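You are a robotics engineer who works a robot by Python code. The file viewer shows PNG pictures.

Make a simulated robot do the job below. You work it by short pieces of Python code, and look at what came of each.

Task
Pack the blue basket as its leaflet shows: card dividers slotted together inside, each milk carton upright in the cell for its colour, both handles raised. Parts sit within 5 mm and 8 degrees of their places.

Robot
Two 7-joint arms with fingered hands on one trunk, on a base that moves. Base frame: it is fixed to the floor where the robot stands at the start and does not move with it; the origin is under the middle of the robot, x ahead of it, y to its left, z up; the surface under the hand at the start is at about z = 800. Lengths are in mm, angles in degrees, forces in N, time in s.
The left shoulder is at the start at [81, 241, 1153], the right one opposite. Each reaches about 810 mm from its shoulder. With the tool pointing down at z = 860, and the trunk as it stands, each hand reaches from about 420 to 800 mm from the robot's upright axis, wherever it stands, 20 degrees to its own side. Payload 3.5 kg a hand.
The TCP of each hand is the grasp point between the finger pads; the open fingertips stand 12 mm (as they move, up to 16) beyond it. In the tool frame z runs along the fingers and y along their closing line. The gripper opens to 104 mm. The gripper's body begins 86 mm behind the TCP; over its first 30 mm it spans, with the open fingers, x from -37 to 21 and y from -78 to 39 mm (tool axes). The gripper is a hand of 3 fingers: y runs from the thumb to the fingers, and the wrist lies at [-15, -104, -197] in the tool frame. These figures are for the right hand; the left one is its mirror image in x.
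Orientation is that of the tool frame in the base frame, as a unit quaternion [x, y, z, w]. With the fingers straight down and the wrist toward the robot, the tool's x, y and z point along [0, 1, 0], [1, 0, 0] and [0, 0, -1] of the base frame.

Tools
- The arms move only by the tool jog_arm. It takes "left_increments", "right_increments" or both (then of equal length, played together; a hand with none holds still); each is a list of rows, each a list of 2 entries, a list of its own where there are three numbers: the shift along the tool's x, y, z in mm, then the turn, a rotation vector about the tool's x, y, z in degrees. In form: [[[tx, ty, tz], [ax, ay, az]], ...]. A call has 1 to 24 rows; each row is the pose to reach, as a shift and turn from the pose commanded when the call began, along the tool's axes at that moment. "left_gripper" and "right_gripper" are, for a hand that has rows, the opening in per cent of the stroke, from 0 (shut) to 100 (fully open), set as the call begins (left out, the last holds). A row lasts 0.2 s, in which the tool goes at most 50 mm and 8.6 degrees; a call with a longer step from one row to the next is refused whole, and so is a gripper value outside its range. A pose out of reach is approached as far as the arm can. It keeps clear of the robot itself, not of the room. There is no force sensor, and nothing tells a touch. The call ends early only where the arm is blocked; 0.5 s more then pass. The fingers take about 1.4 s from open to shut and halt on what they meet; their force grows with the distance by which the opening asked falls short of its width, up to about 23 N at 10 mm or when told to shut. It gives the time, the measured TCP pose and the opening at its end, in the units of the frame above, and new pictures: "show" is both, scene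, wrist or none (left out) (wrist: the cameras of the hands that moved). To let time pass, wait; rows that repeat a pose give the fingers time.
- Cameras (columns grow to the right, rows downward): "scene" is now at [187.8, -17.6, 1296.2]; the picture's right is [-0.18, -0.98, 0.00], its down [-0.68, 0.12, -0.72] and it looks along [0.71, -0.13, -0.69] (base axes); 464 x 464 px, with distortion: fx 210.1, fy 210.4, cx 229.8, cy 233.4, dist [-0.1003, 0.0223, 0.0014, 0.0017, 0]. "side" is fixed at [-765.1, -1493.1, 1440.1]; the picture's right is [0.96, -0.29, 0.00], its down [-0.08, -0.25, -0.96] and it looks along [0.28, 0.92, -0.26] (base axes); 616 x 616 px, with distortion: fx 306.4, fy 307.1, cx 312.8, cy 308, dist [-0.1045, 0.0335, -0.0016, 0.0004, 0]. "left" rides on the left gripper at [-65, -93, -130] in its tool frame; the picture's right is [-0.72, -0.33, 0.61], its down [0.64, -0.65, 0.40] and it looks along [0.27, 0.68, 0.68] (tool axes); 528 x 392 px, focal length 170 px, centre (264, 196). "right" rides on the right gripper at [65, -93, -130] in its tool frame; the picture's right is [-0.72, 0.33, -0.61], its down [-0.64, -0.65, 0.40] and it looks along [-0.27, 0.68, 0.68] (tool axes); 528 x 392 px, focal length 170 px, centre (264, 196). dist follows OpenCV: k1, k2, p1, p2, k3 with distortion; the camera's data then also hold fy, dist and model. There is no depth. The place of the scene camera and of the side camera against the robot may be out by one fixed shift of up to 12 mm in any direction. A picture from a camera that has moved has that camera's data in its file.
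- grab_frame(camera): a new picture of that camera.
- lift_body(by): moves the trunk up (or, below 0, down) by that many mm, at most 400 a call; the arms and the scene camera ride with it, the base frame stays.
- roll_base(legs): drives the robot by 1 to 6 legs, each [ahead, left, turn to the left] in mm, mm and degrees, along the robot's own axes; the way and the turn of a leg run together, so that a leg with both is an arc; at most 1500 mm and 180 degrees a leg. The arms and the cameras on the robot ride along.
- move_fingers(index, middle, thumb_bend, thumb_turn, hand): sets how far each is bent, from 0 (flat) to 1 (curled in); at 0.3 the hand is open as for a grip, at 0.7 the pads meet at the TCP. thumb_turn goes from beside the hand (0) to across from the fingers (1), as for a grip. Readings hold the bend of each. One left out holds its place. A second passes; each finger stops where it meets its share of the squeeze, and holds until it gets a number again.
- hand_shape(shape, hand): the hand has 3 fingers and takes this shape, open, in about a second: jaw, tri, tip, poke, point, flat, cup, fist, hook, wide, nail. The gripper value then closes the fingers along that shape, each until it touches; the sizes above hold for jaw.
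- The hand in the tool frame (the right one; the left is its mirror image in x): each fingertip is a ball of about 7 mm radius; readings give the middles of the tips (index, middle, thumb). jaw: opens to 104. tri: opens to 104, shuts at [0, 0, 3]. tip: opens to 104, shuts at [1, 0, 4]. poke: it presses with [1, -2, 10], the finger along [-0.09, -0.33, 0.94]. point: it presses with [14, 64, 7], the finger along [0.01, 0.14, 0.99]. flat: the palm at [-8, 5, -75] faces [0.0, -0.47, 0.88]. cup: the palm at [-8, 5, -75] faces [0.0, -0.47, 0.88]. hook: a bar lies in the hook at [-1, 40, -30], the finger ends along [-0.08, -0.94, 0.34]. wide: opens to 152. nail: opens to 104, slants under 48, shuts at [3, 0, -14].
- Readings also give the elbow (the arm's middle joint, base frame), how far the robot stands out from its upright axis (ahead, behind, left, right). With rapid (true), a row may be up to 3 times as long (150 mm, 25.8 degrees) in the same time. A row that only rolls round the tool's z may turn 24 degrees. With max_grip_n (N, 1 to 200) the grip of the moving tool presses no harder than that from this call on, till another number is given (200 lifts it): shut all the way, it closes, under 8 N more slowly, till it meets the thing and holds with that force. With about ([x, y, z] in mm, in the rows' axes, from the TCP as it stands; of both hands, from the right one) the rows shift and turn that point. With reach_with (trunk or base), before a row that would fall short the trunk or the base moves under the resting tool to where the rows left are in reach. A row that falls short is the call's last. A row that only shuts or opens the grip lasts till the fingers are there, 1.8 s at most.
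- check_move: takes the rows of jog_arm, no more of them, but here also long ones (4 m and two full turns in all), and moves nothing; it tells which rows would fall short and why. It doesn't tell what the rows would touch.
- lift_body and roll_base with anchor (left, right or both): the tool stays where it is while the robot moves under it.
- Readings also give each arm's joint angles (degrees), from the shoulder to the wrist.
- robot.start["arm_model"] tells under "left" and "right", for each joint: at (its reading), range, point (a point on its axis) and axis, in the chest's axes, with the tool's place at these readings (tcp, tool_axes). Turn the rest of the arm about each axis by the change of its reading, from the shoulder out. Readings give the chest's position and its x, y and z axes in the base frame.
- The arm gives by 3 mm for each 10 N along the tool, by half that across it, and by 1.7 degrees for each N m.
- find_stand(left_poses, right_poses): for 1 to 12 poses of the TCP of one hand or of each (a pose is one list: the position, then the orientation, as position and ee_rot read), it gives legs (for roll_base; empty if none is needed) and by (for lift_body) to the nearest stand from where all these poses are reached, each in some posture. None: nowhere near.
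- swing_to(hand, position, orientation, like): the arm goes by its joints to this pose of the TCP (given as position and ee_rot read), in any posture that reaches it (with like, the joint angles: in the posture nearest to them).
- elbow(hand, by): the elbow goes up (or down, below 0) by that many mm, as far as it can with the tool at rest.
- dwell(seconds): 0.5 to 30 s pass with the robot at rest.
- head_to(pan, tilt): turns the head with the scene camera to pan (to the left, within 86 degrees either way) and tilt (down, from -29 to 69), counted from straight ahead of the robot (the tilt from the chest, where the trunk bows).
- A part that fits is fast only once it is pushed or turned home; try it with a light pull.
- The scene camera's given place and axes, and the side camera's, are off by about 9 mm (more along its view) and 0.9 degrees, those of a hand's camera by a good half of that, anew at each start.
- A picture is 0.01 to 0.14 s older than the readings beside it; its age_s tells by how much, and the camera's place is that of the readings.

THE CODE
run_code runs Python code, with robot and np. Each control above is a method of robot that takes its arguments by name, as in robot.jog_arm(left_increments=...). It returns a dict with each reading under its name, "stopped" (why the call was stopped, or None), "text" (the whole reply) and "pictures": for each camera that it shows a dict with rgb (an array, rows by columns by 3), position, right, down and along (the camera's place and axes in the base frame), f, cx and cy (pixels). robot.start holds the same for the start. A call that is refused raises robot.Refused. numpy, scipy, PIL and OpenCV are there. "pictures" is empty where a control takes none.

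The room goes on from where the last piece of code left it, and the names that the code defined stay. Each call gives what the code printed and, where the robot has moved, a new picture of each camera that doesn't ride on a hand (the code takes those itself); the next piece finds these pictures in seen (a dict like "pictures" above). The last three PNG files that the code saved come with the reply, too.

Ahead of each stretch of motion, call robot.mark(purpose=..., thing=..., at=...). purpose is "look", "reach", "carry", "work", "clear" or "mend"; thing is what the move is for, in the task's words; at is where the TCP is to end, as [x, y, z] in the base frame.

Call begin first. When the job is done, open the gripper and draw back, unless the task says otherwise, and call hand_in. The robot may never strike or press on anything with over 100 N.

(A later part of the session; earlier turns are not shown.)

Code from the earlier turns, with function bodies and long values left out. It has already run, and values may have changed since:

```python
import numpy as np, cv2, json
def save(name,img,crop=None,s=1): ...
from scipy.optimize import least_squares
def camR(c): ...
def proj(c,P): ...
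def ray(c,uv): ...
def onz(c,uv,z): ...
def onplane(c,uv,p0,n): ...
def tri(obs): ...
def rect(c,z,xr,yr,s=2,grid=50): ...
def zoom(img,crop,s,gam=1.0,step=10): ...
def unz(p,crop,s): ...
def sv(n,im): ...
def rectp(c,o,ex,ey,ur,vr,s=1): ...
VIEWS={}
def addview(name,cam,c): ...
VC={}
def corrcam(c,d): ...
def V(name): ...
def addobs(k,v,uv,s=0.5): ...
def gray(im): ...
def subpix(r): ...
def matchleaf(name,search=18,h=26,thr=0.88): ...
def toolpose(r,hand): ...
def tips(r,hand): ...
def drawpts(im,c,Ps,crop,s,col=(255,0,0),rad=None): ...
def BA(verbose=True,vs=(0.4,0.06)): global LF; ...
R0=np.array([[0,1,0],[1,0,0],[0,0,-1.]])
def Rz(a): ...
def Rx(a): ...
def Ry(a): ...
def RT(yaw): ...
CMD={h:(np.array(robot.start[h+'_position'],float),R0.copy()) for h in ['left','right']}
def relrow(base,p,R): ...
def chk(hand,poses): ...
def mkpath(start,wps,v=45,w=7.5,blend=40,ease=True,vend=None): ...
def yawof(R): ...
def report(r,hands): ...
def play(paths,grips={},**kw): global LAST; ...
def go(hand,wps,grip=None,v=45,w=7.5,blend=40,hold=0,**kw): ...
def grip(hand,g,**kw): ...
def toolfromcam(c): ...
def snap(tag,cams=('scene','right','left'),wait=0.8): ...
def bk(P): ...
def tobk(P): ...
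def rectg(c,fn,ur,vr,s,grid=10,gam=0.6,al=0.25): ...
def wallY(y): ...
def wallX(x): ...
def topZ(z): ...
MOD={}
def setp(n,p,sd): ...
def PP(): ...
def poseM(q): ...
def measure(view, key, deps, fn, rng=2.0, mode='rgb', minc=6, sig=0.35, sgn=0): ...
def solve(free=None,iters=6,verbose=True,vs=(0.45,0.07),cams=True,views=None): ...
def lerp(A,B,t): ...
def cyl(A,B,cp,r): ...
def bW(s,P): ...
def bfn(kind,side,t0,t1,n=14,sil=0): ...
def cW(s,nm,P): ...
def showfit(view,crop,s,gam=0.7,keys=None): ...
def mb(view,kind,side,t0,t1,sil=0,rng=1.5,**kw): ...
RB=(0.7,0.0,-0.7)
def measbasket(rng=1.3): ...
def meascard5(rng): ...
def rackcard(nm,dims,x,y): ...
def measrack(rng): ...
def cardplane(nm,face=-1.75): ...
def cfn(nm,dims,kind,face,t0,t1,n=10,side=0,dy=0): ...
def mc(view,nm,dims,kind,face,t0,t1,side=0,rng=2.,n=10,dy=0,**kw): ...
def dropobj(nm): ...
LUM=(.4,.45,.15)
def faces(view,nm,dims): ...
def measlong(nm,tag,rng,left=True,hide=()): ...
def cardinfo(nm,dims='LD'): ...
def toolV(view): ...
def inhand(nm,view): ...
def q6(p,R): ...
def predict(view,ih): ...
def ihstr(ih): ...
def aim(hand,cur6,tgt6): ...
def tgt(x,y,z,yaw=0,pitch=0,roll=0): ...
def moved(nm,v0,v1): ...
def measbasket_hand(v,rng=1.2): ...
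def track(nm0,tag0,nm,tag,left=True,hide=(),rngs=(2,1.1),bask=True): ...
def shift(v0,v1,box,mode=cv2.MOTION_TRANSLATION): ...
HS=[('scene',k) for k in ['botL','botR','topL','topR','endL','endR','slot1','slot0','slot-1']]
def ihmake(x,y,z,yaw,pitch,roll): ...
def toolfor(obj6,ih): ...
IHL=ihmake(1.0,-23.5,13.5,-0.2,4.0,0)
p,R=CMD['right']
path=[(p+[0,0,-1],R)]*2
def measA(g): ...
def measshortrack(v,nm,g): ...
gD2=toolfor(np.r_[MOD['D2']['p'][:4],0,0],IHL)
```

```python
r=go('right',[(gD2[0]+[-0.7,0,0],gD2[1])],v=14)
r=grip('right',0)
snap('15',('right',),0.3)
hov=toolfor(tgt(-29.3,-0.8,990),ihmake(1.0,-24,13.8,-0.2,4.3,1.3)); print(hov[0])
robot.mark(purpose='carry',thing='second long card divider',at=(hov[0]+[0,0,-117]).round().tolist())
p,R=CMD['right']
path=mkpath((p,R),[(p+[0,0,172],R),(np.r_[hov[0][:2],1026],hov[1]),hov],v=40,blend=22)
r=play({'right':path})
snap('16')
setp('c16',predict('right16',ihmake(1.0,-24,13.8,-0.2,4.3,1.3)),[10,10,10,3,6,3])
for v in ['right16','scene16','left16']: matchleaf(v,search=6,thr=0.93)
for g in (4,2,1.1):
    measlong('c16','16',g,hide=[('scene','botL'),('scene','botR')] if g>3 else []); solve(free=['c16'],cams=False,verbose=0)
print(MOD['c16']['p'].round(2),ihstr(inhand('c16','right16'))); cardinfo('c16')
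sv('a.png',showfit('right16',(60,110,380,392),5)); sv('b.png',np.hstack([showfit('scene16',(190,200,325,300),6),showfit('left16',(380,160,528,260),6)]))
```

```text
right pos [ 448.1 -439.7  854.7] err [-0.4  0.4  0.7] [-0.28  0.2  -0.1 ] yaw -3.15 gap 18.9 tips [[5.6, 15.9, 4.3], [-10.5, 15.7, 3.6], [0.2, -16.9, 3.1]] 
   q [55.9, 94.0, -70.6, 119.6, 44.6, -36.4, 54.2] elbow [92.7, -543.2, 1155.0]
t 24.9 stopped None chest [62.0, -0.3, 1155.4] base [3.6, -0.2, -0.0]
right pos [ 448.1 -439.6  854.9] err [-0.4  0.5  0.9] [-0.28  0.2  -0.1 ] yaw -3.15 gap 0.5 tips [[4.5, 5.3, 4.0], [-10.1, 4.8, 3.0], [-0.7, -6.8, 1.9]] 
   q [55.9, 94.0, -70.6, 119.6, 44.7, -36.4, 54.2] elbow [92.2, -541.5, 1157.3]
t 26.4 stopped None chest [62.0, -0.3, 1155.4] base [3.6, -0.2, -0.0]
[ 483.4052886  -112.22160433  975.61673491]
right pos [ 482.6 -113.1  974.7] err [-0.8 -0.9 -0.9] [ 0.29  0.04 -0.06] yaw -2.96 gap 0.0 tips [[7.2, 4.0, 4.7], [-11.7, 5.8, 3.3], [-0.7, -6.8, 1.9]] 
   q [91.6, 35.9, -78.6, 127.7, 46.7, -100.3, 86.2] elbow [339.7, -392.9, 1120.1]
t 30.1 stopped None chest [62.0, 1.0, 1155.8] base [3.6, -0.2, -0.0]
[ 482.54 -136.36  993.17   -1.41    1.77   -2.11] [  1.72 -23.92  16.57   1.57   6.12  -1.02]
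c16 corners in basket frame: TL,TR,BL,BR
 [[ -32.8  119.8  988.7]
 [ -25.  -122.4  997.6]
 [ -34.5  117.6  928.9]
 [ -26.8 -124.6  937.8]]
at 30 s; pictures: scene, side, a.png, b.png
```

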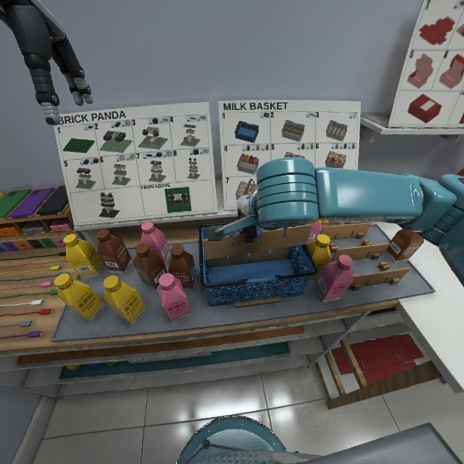

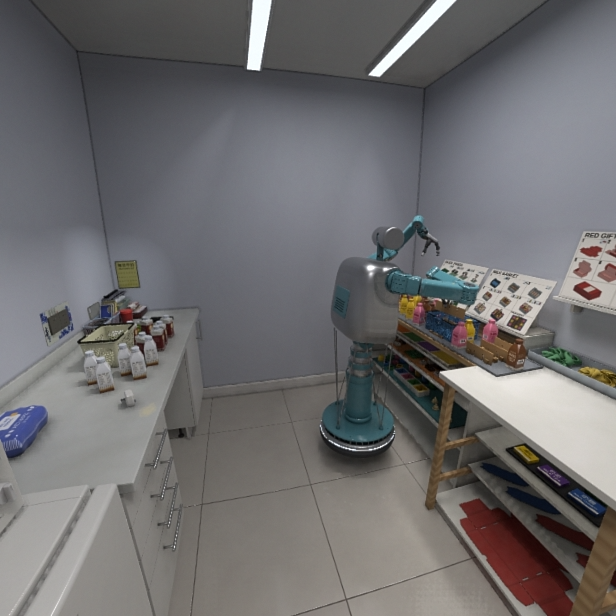

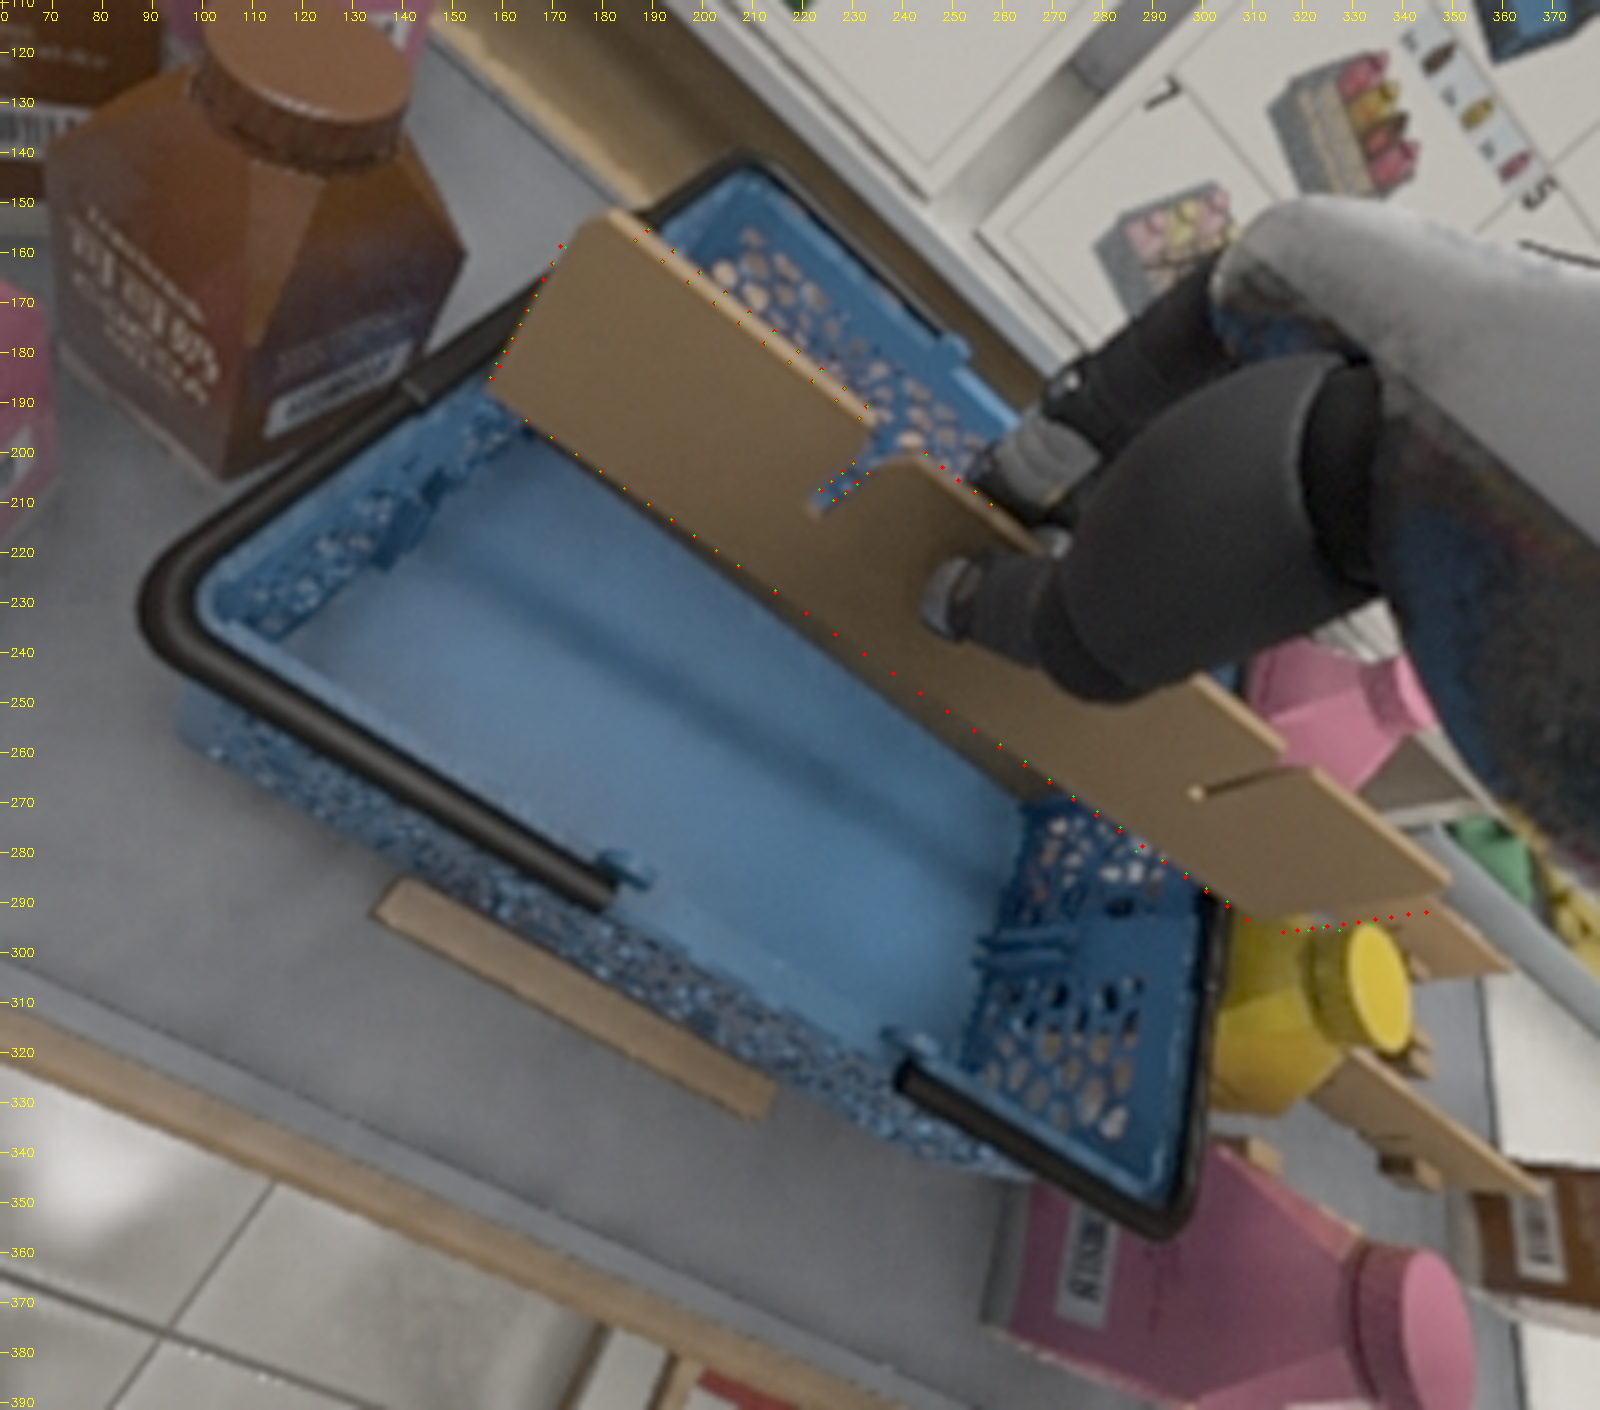

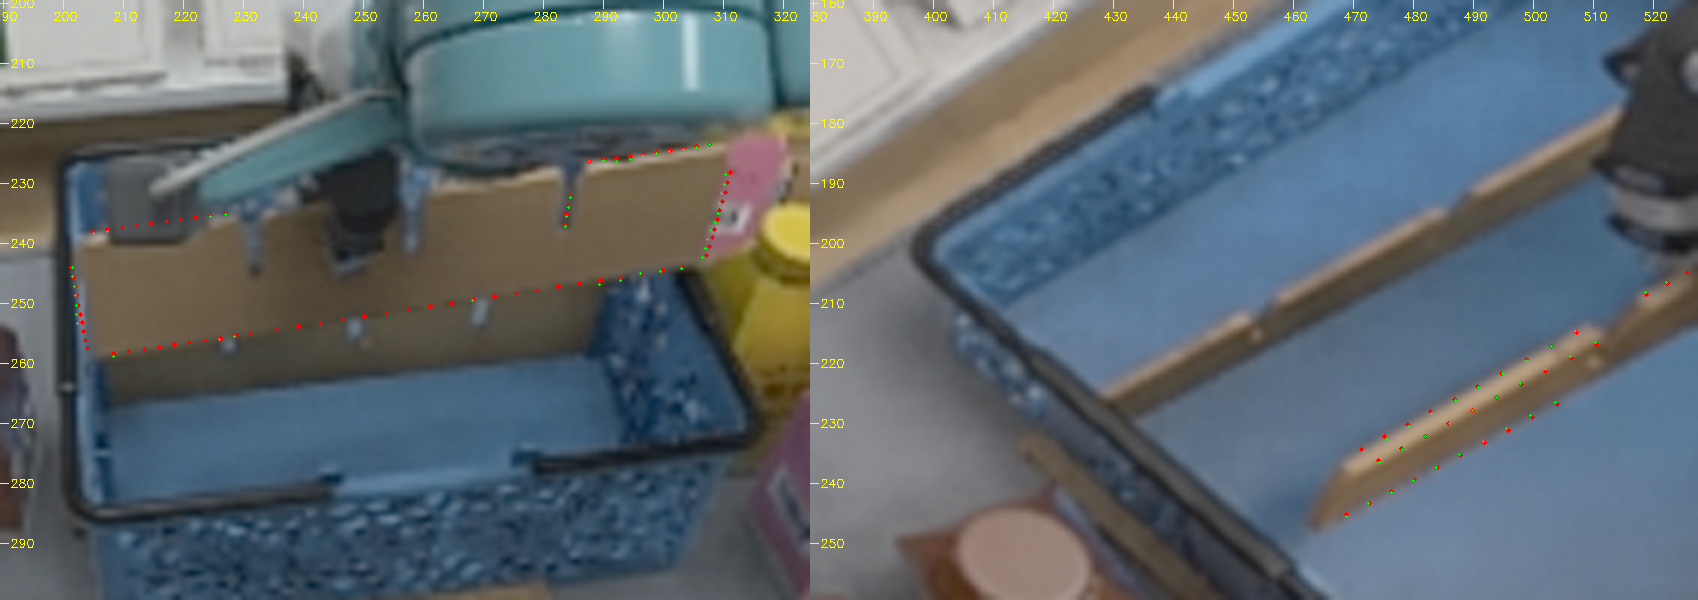

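```python
def initfit(nm,obs):
    def f(q):
        p,R=poseM(q); return np.concatenate([proj(V(v),np.array(P)@R.T+p)-np.array(uv) for v,P,uv in obs]+[(q-MOD[nm]['p'])/np.array([6,6,6,6,6,6])])
    q=least_squares(f,MOD[nm]['p']).x; print(q.round(2),f(q).round(1)); setp(nm,q,[10,10,10,3,6,3])
a5=((60,110),5)
initfit('c16',[('right16',[1.75,118,0],unz((612,210),*a5)),('right16',[1.75,-118,0],unz((1450,878),*a5)),('right16',[-1.75,-121,-60],unz((1262,918),*a5)),('right16',[-1.75,121,-60],unz((487,393),*a5)),('right16',[-1.75,59,-30],unz((815,514),*a5)),('right16',[-1.75,-59,-30],unz((1195,795),*a5)),('left16',[-1.75,121,-60],unz((1317-810,531),(380,160),6)),('left16',[0,118,0],unz((1345-810,467),(380,160),6))])
H16=[('scene','topL'),('scene','botL')]
for g in (2,1.1):
    measlong('c16','16',g,hide=H16); solve(free=['c16'],cams=False,verbose=0)
def measbasket_near(v,rng=1.2):
    BL=(0,0.3,0.7)
    for q in (1,-1):
        mb(v,'barX',-1,45,115,sil=q,rng=rng+1,mode=BL,minc=10); mb(v,'barX',-1,-115,-45,sil=q,rng=rng+1,mode=BL,minc=10); mb(v,'barY',1,-82,-47,sil=q,rng=rng+1,mode=BL)
measbasket_near('right16'); measlong('c16','16',1.1,hide=H16); solve(verbose=0,iters=4)
print(MOD['c16']['p'].round(2),ihstr(inhand('c16','right16')),MOD['bk']['p'].round(2)); cardinfo('c16')
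sv('a.png',showfit('right16',(60,110,380,392),5)); sv('b.png',np.hstack([showfit('scene16',(190,200,325,300),6),showfit('left16',(380,160,528,260),6)]))
```

```text
[ 483.71 -137.16  991.53   -0.5     0.99   -1.53] [ 0.7  0.2  0.3 -0.8 -0.3  0.6  0.2 -0.  -1.3 -0.2  0.5  0.2 -0.9  0.1  0.7  0.4  0.2 -0.1 -0.3  0.2 -0.1  0.1]
[ 484.03 -138.07  990.71   -0.45    2.03   -1.26] [  3.39 -24.39  14.69   2.57   6.24  -0.05] [ 511.44 -136.63   -3.27]
c16 corners in basket frame: TL,TR,BL,BR
 [[ -33.3  118.1  988. ]
 [ -21.2 -124.1  993.4]
 [ -35.4  116.7  928. ]
 [ -23.3 -125.5  933.4]]
at 30 s; pictures: a.png, b.png
```

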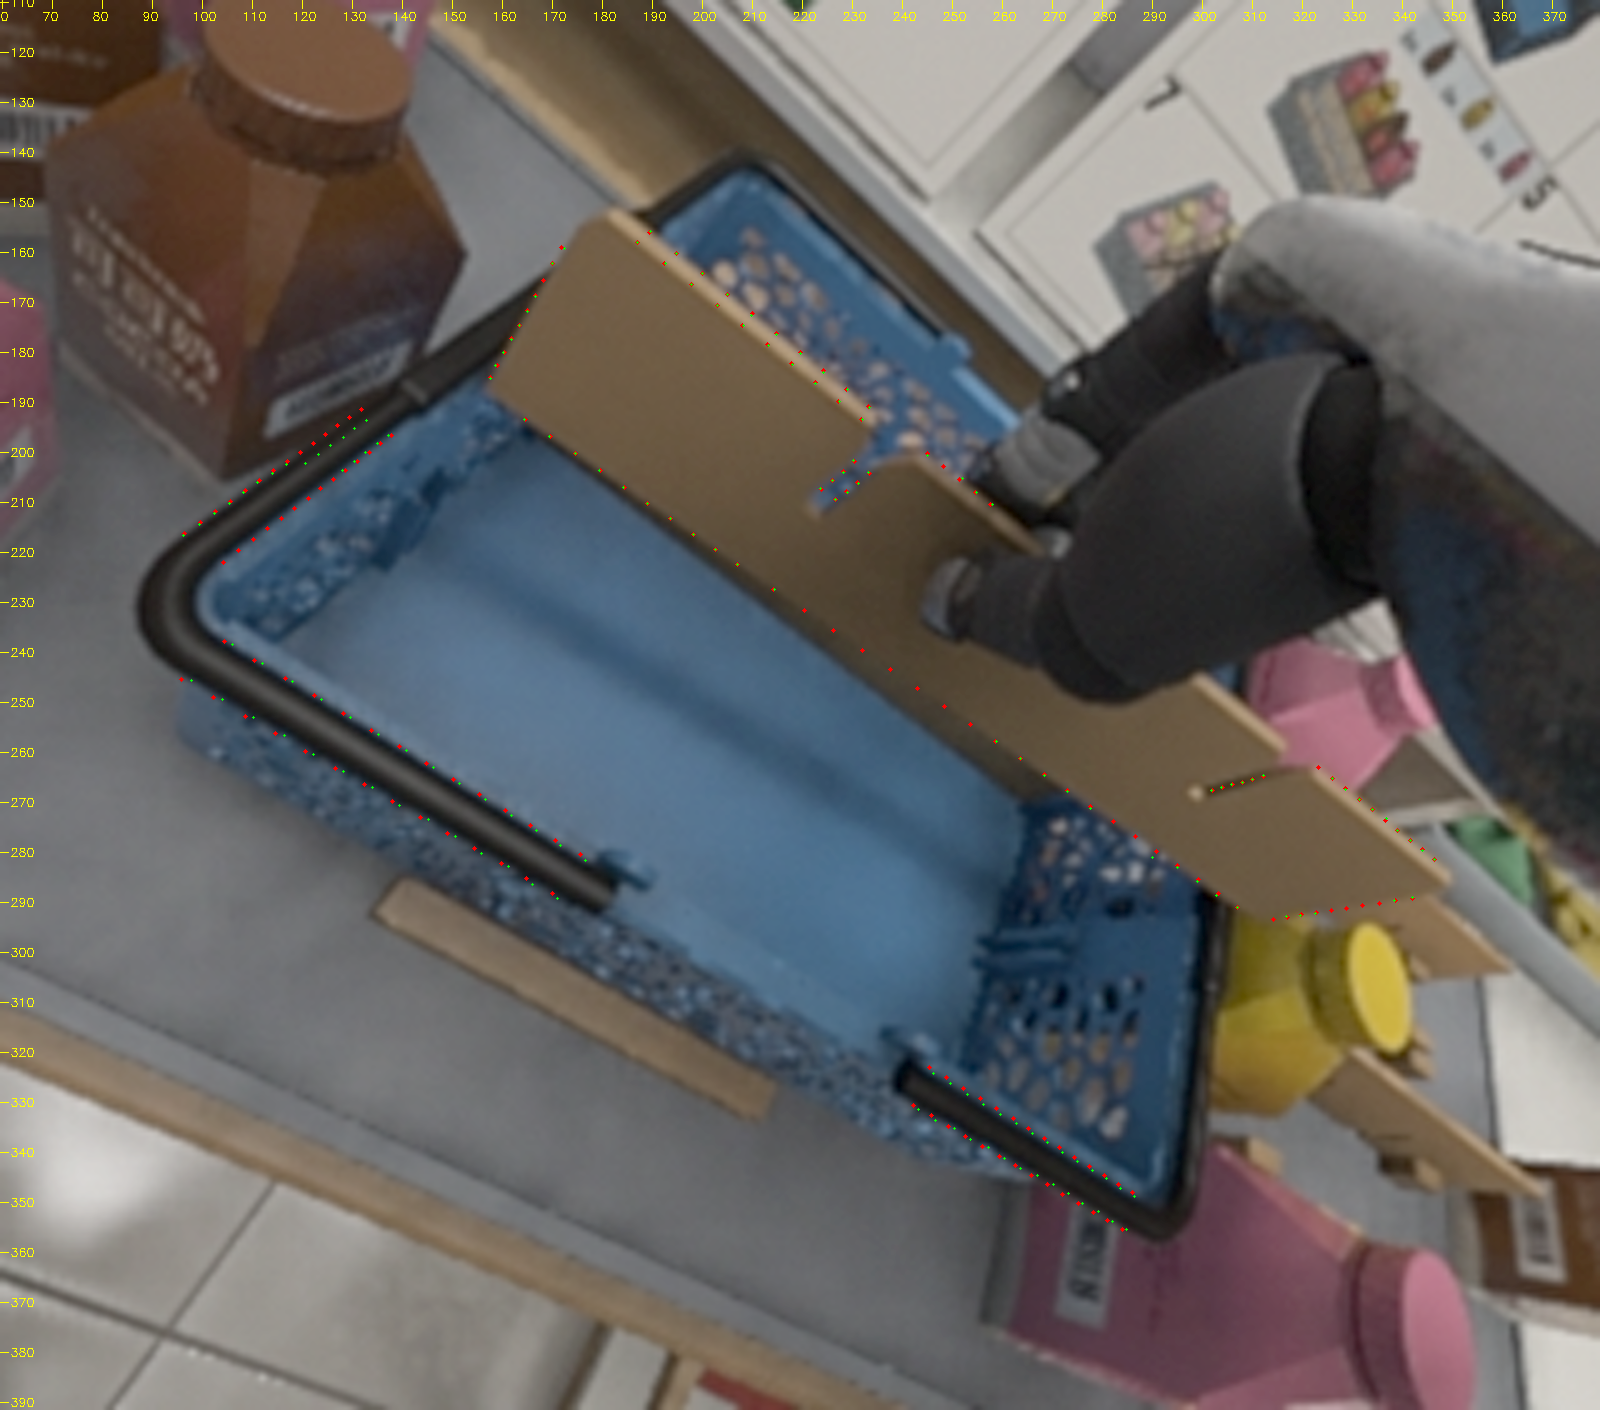

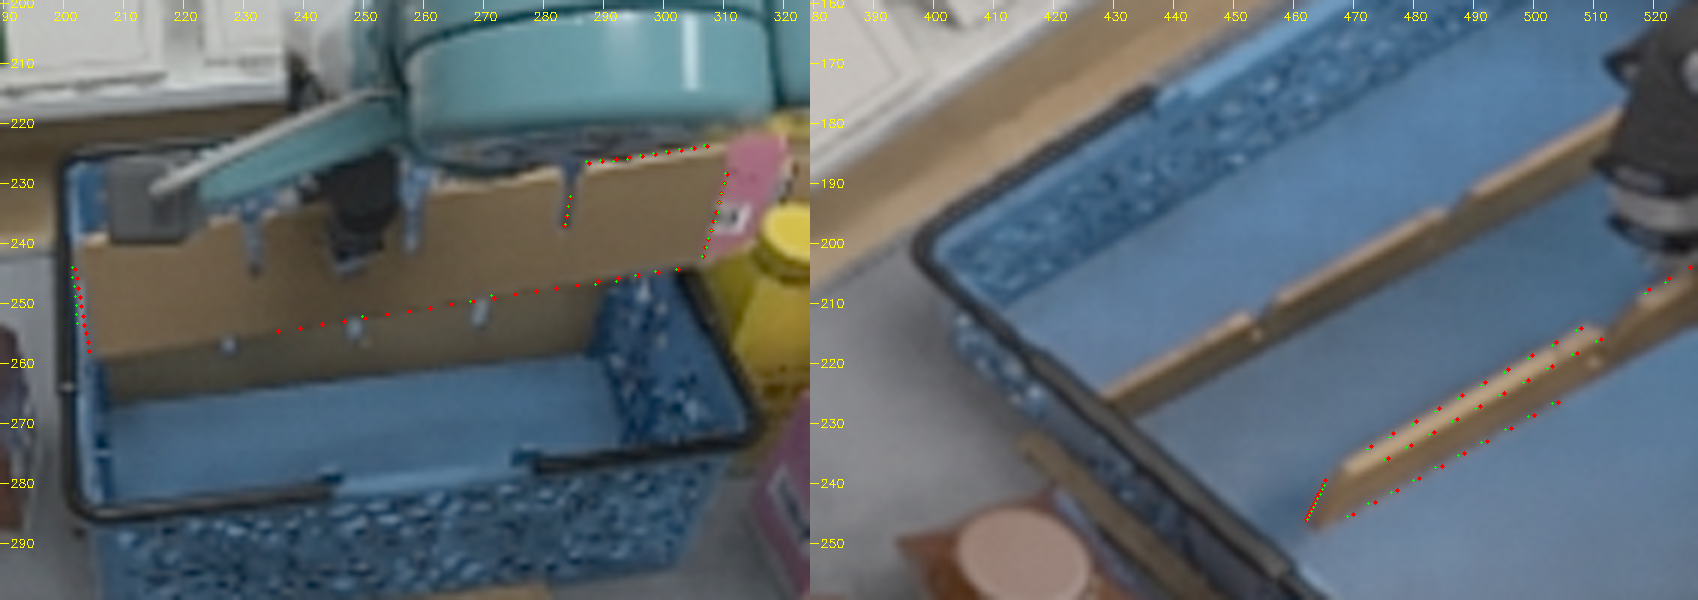

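```python
pose=aim('right',MOD['c16']['p'],tgt(-29.3,-0.2,974.5)); print(pose[0]-CMD['right'][0])
r=go('right',[pose],v=7,w=1.2)
def track(nm0,tag0,nm,tag,left=True,hide=(),rngs=(2,1.1),bask=None,full=True):
    setp(nm,moved(nm0,'right'+tag0,'right'+tag),[10,10,10,3,6,3])
    for v in ['right','scene']+(['left'] if left else []): matchleaf(v+tag,search=6,thr=0.93)
    for g in rngs:
        measlong(nm,tag,g,left=left,hide=hide); solve(free=[nm],cams=False,verbose=0)
    if bask: bask('right'+tag)
    if full: solve(verbose=0,iters=3)
    print(nm,MOD[nm]['p'].round(2),'in hand',ihstr(inhand(nm,'right'+tag)),'bk',MOD['bk']['p'].round(2)); cardinfo(nm)
snap('17'); track('c16','16','c17','17',hide=H16+[('scene','endL')],rngs=(3,2,1.1),bask=measbasket_near)
sv('a.png',showfit('right17',(60,110,380,392),5))
sv('b.png',np.hstack([rectg(V(v),topZ(911),(y0,y0-30),(-5,-65),10,5,0.6,0.15) for v,y0 in [('right17',138),('left17',138),('scene17',138),('right17',-108),('scene17',-108)]]))
```

```text
[ -0.03299197   3.20552809 -15.65180559]
right pos [ 483.6 -108.3  960.6] err [0.2 0.7 0.6] [-0.14 -0.14  0.16] yaw -5.68 gap 0.0 tips [[6.3, 3.1, 4.5], [-11.7, 5.8, 3.3], [-0.7, -6.8, 1.9]] 
   q [89.4, 34.5, -80.7, 128.3, 41.4, -101.7, 90.6] elbow [341.6, -390.1, 1107.8]
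t 31.6 stopped None chest [62.0, 1.0, 1155.8] base [3.6, -0.2, -0.0]
c17 [ 482.37 -133.41  976.15   -4.47   -0.14   -0.82] in hand [  2.87 -24.55  15.01   1.18   6.3   -0.6 ] bk [ 511.41 -136.6    -3.29]
c17 corners in basket frame: TL,TR,BL,BR
 [[ -26.7  122.8  974.4]
 [ -31.7 -119.7  977.9]
 [ -26.6  121.9  914.3]
 [ -31.6 -120.6  917.8]]
at 32 s; pictures: scene, side, a.png, b.png
```

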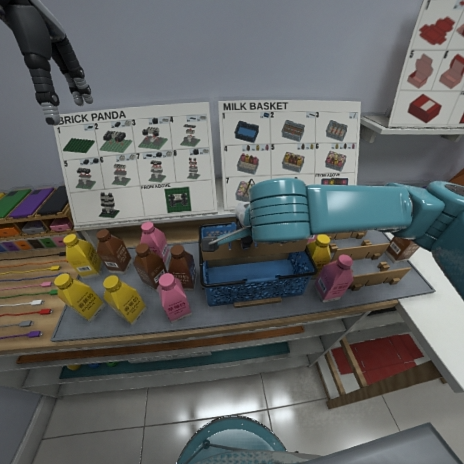

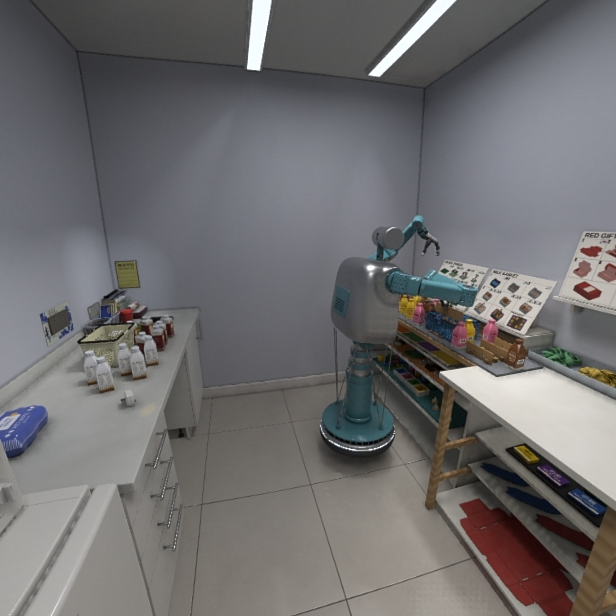

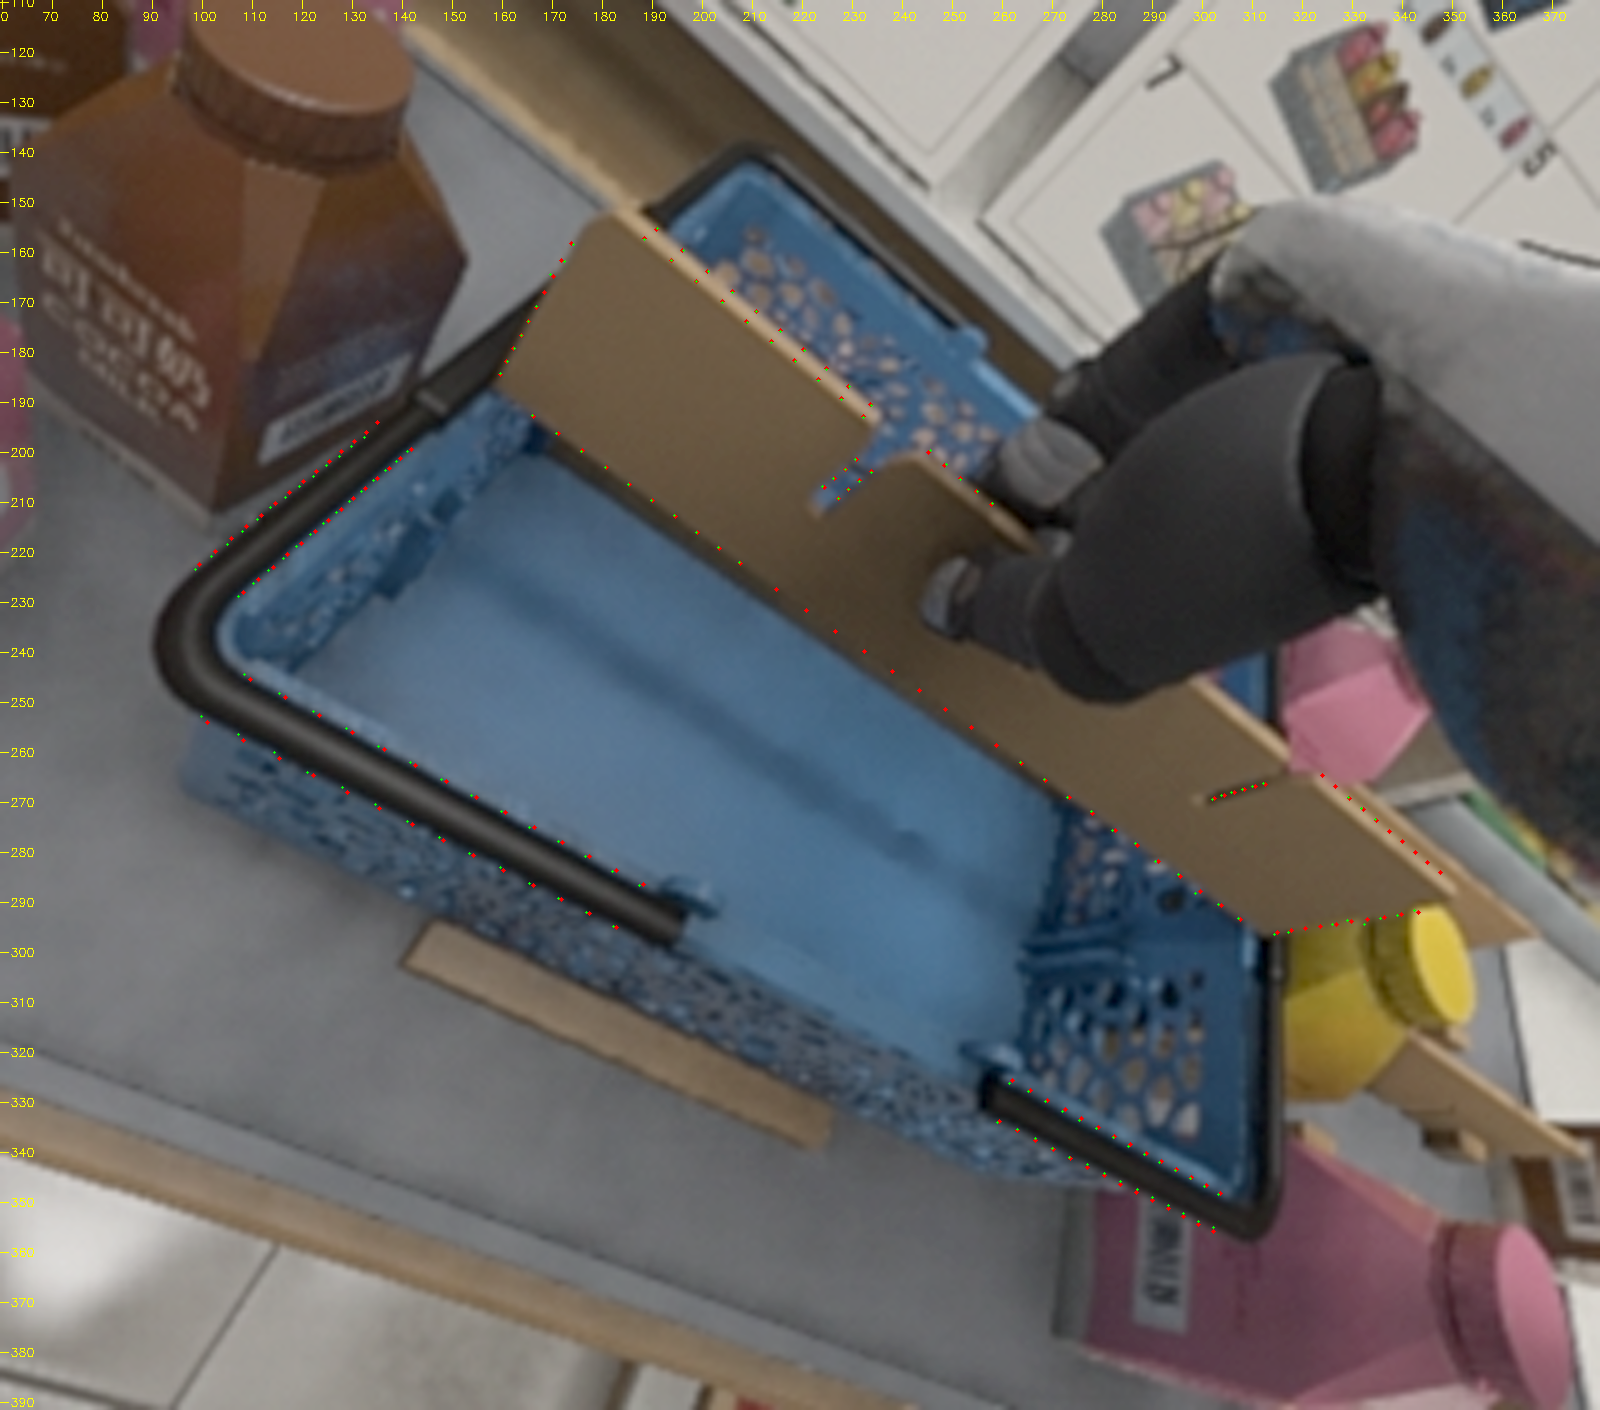

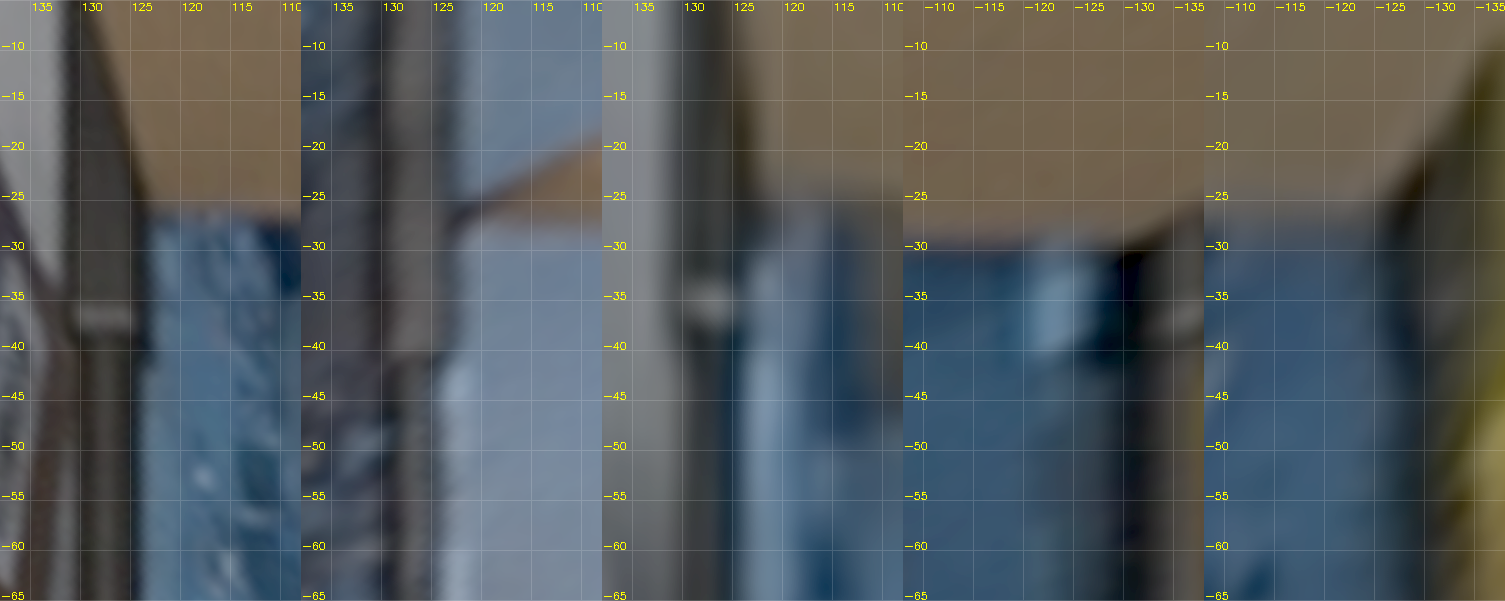

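```python
cur=MOD['c17']['p']; p1=aim('right',cur,tgt(-29.3,-0.2,975.5,roll=-0.3)); p2=aim('right',cur,tgt(-29.3,-0.2,960,roll=-0.3)); print(p2[0]-CMD['right'][0])
r=play({'right':[p1]+mkpath(p1,[p2],v=4)})
snap('18'); track('c17','17','c18','18',hide=H16+[('scene','endL'),('scene','topR'),('left','endL')],rngs=(4,2,1.1),bask=measbasket_near)
sv('a.png',showfit('right18',(100,110,380,340),5))
```

```text
[ -0.75066667  -1.55301361 -15.92162748]
right pos [ 483.  -109.1  943.8] err [ 0.4  1.5 -0.2] [ 0.04  0.3  -0.09] yaw -4.82 gap 0.0 tips [[6.3, 3.1, 4.5], [-11.7, 5.8, 3.3], [-0.7, -6.8, 1.9]] 
   q [87.3, 35.8, -81.7, 128.7, 39.2, -99.2, 90.2] elbow [337.5, -394.5, 1096.6]
t 33.1 stopped None chest [62.0, 1.0, 1155.8] base [3.6, -0.2, -0.0]
c18 [ 481.47 -135.    958.28   -3.65    0.02    0.51] in hand [  2.77 -24.8   13.45   1.     6.01   0.16] bk [ 511.49 -136.57   -3.31]
c18 corners in basket frame: TL,TR,BL,BR
 [[ -29.3  121.1  959.4]
 [ -30.8 -121.5  957.2]
 [ -29.3  121.7  899.2]
 [ -30.8 -120.9  897.1]]
at 33 s; pictures: scene, side, a.png
```

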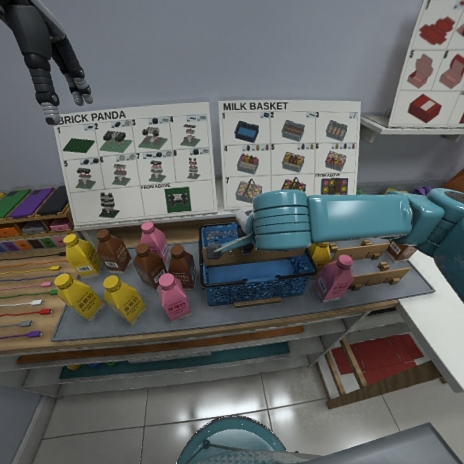

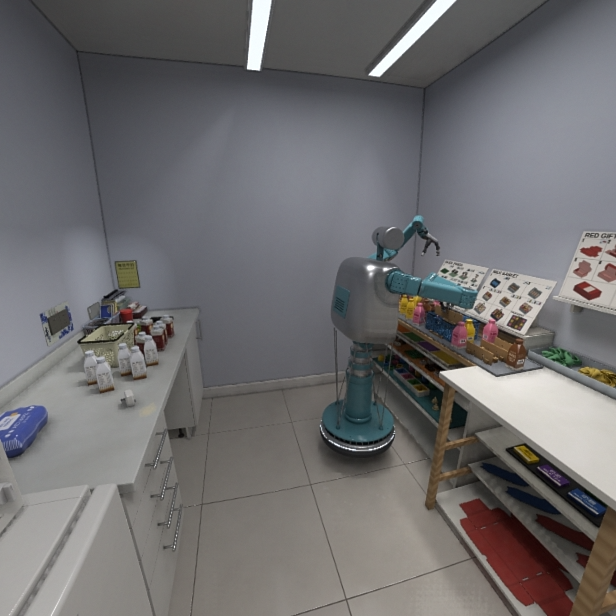

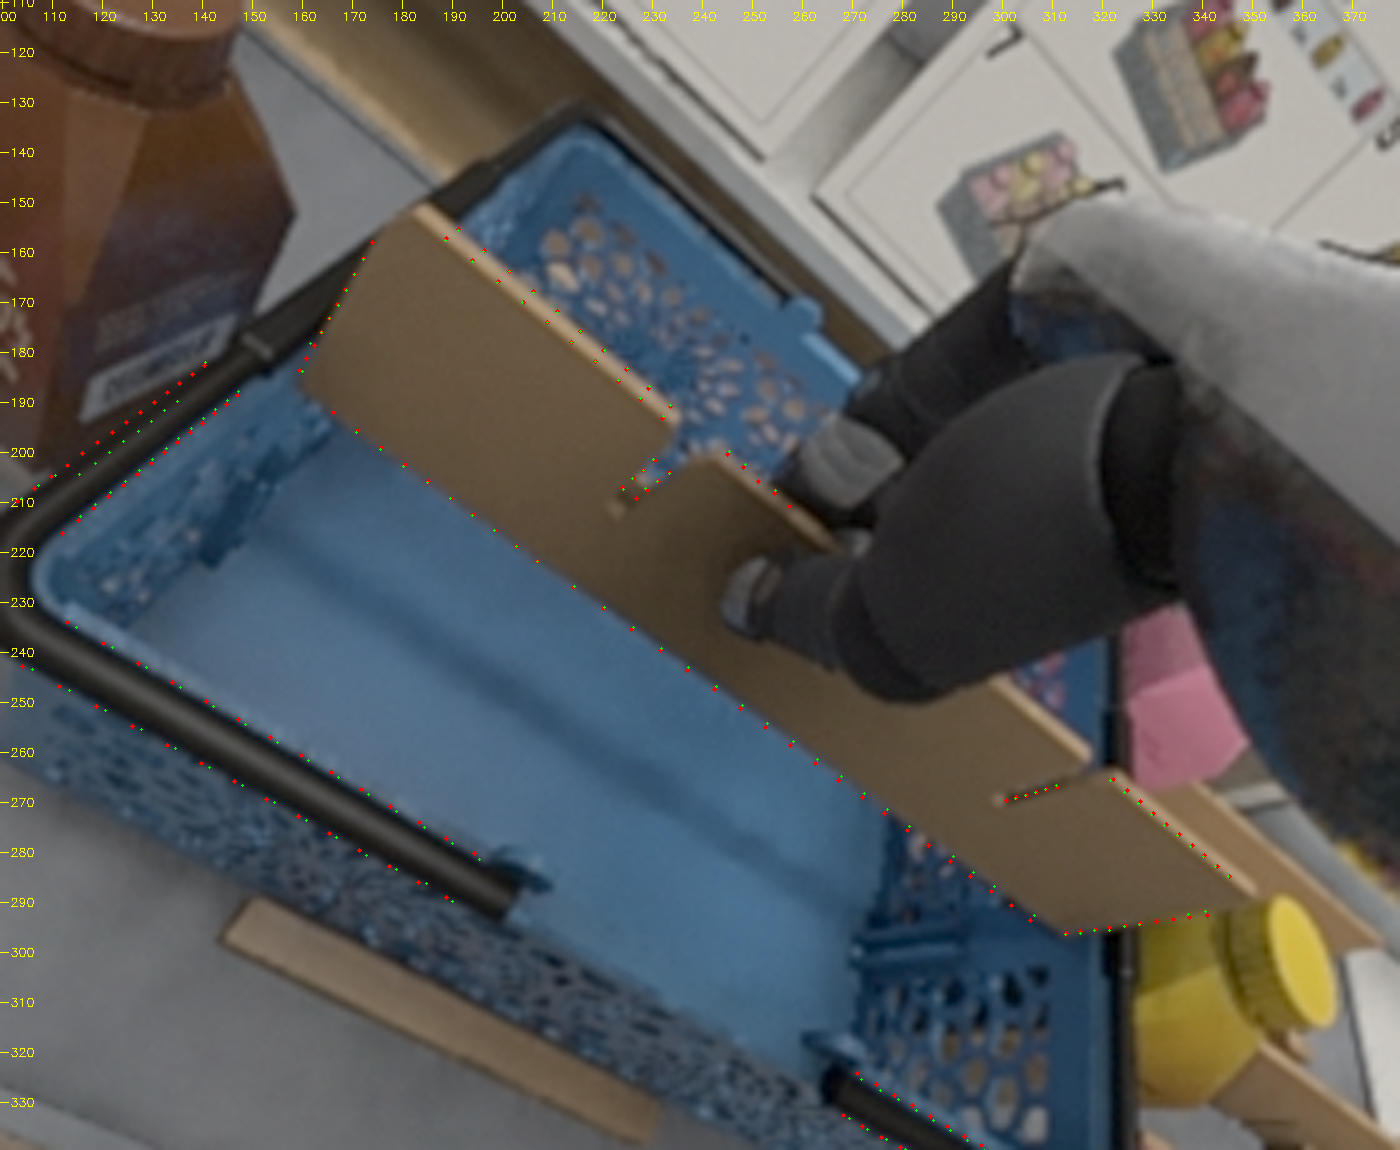

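```python
def handplane(view,x=0):
    p,R=toolV(view); return lambda U,W: p+np.stack([np.full_like(U,x),U,W],-1)@R.T
sv('a.png',np.hstack([rectg(V('scene4'),handplane('right4'),(80,-140),(-200,30),3.2,10),rectg(V('scene14'),handplane('right14'),(80,-140),(-200,30),3.2,10)]))
sv('b.png',np.hstack([rectg(V('side4'),handplane('right4'),(80,-140),(-200,30),3.2,10),rectg(V('scene1'),handplane('right1'),(80,-140),(-200,30),3.2,10)]))
```

```text
at 33 s; pictures: a.png, b.png
```

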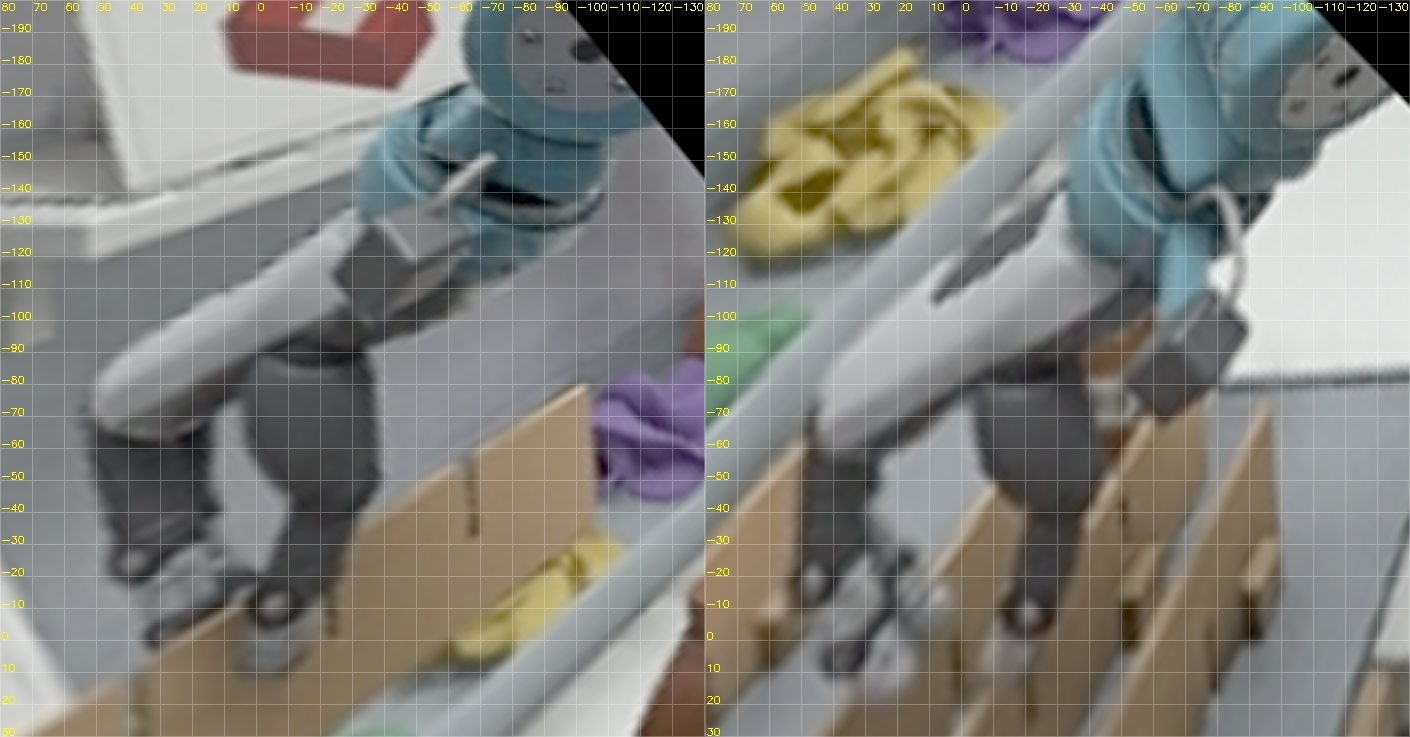

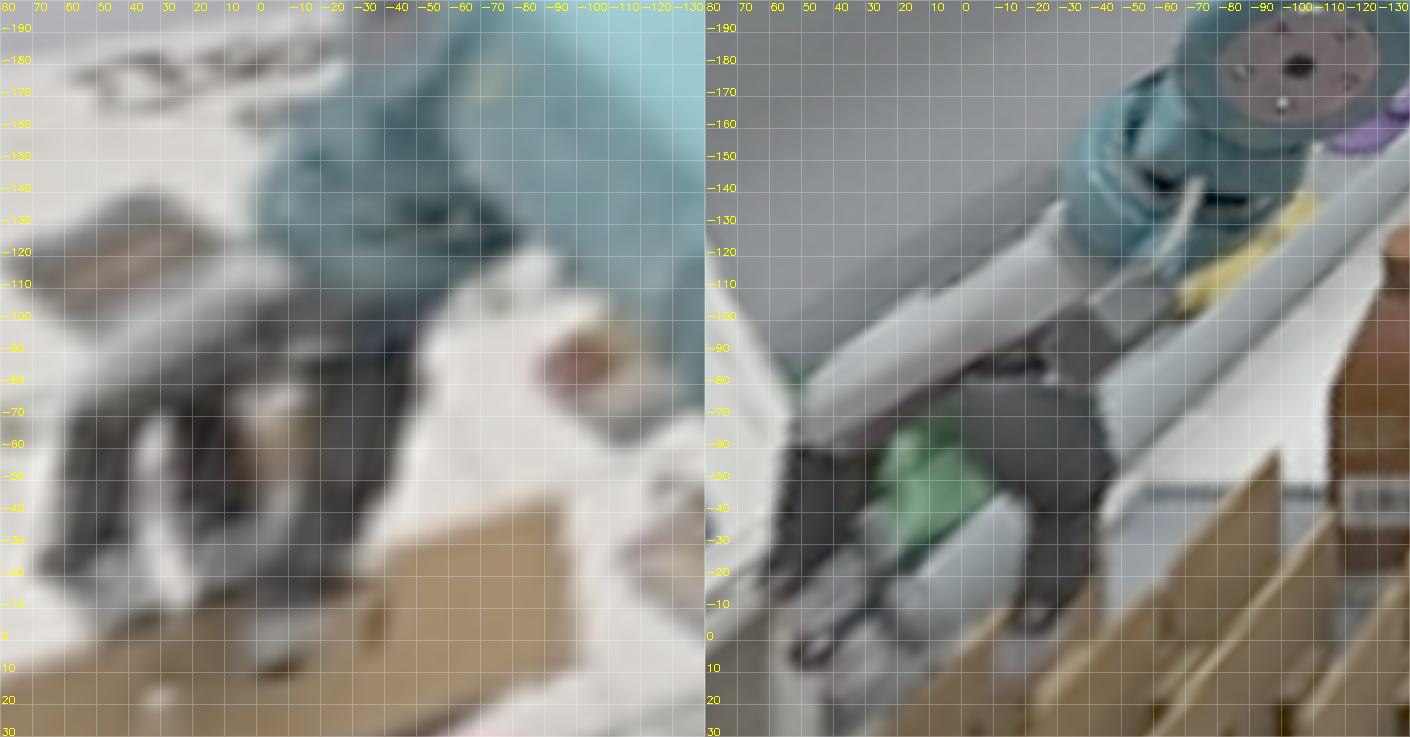

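```python
cur=MOD['c18']['p']; p1=aim('right',cur,tgt(-29.0,-0.4,954,roll=0.1,yaw=-0.1)); p2=aim('right',cur,tgt(-29.0,-0.4,930,roll=0.1,yaw=-0.1)); print(p2[0]-CMD['right'][0])
r=go('right',[p1,p2],v=7,w=0.7,blend=3)
snap('19'); track('c18','18','c19','19',hide=HS+[('left','endL')],rngs=(4,2,1.1))
sv('a.png',showfit('right19',(100,110,380,340),5))
sv('b.png',np.hstack([rectg(V(v),wallY(-119),(0,-60),(905,825),9,5,0.6,0.12) for v in ['right19']]+[rectg(V('right19'),topZ(866),(135,105),(0,-60),12,5,0.6,0.12)]))
```

```text
[  0.93901995  -0.3936461  -28.45044329]
right pos [ 484.1 -109.2  915.8] err [0.5 1.8 0.2] [ 0.28  0.13 -0.35] yaw -4.81 gap 0.0 tips [[6.3, 3.1, 4.5], [-11.7, 5.8, 3.3], [-0.7, -6.8, 1.9]] 
   q [84.8, 35.9, -85.4, 127.5, 34.7, -96.3, 91.5] elbow [332.7, -393.9, 1085.2]
t 34.6 stopped None chest [61.2, 0.6, 1156.3] base [3.6, -0.2, -0.0]
c19 [ 483.25 -134.66  930.09   -3.12    0.09   -0.19] in hand [  3.13 -24.89  15.06   1.42   6.28  -0.55] bk [ 511.54 -136.55   -3.29]
c19 corners in basket frame: TL,TR,BL,BR
 [[ -28.7  121.6  929.7]
 [ -28.  -121.   930.5]
 [ -28.8  121.4  869.5]
 [ -28.1 -121.2  870.3]]
at 35 s; pictures: scene, side, a.png, b.png
```

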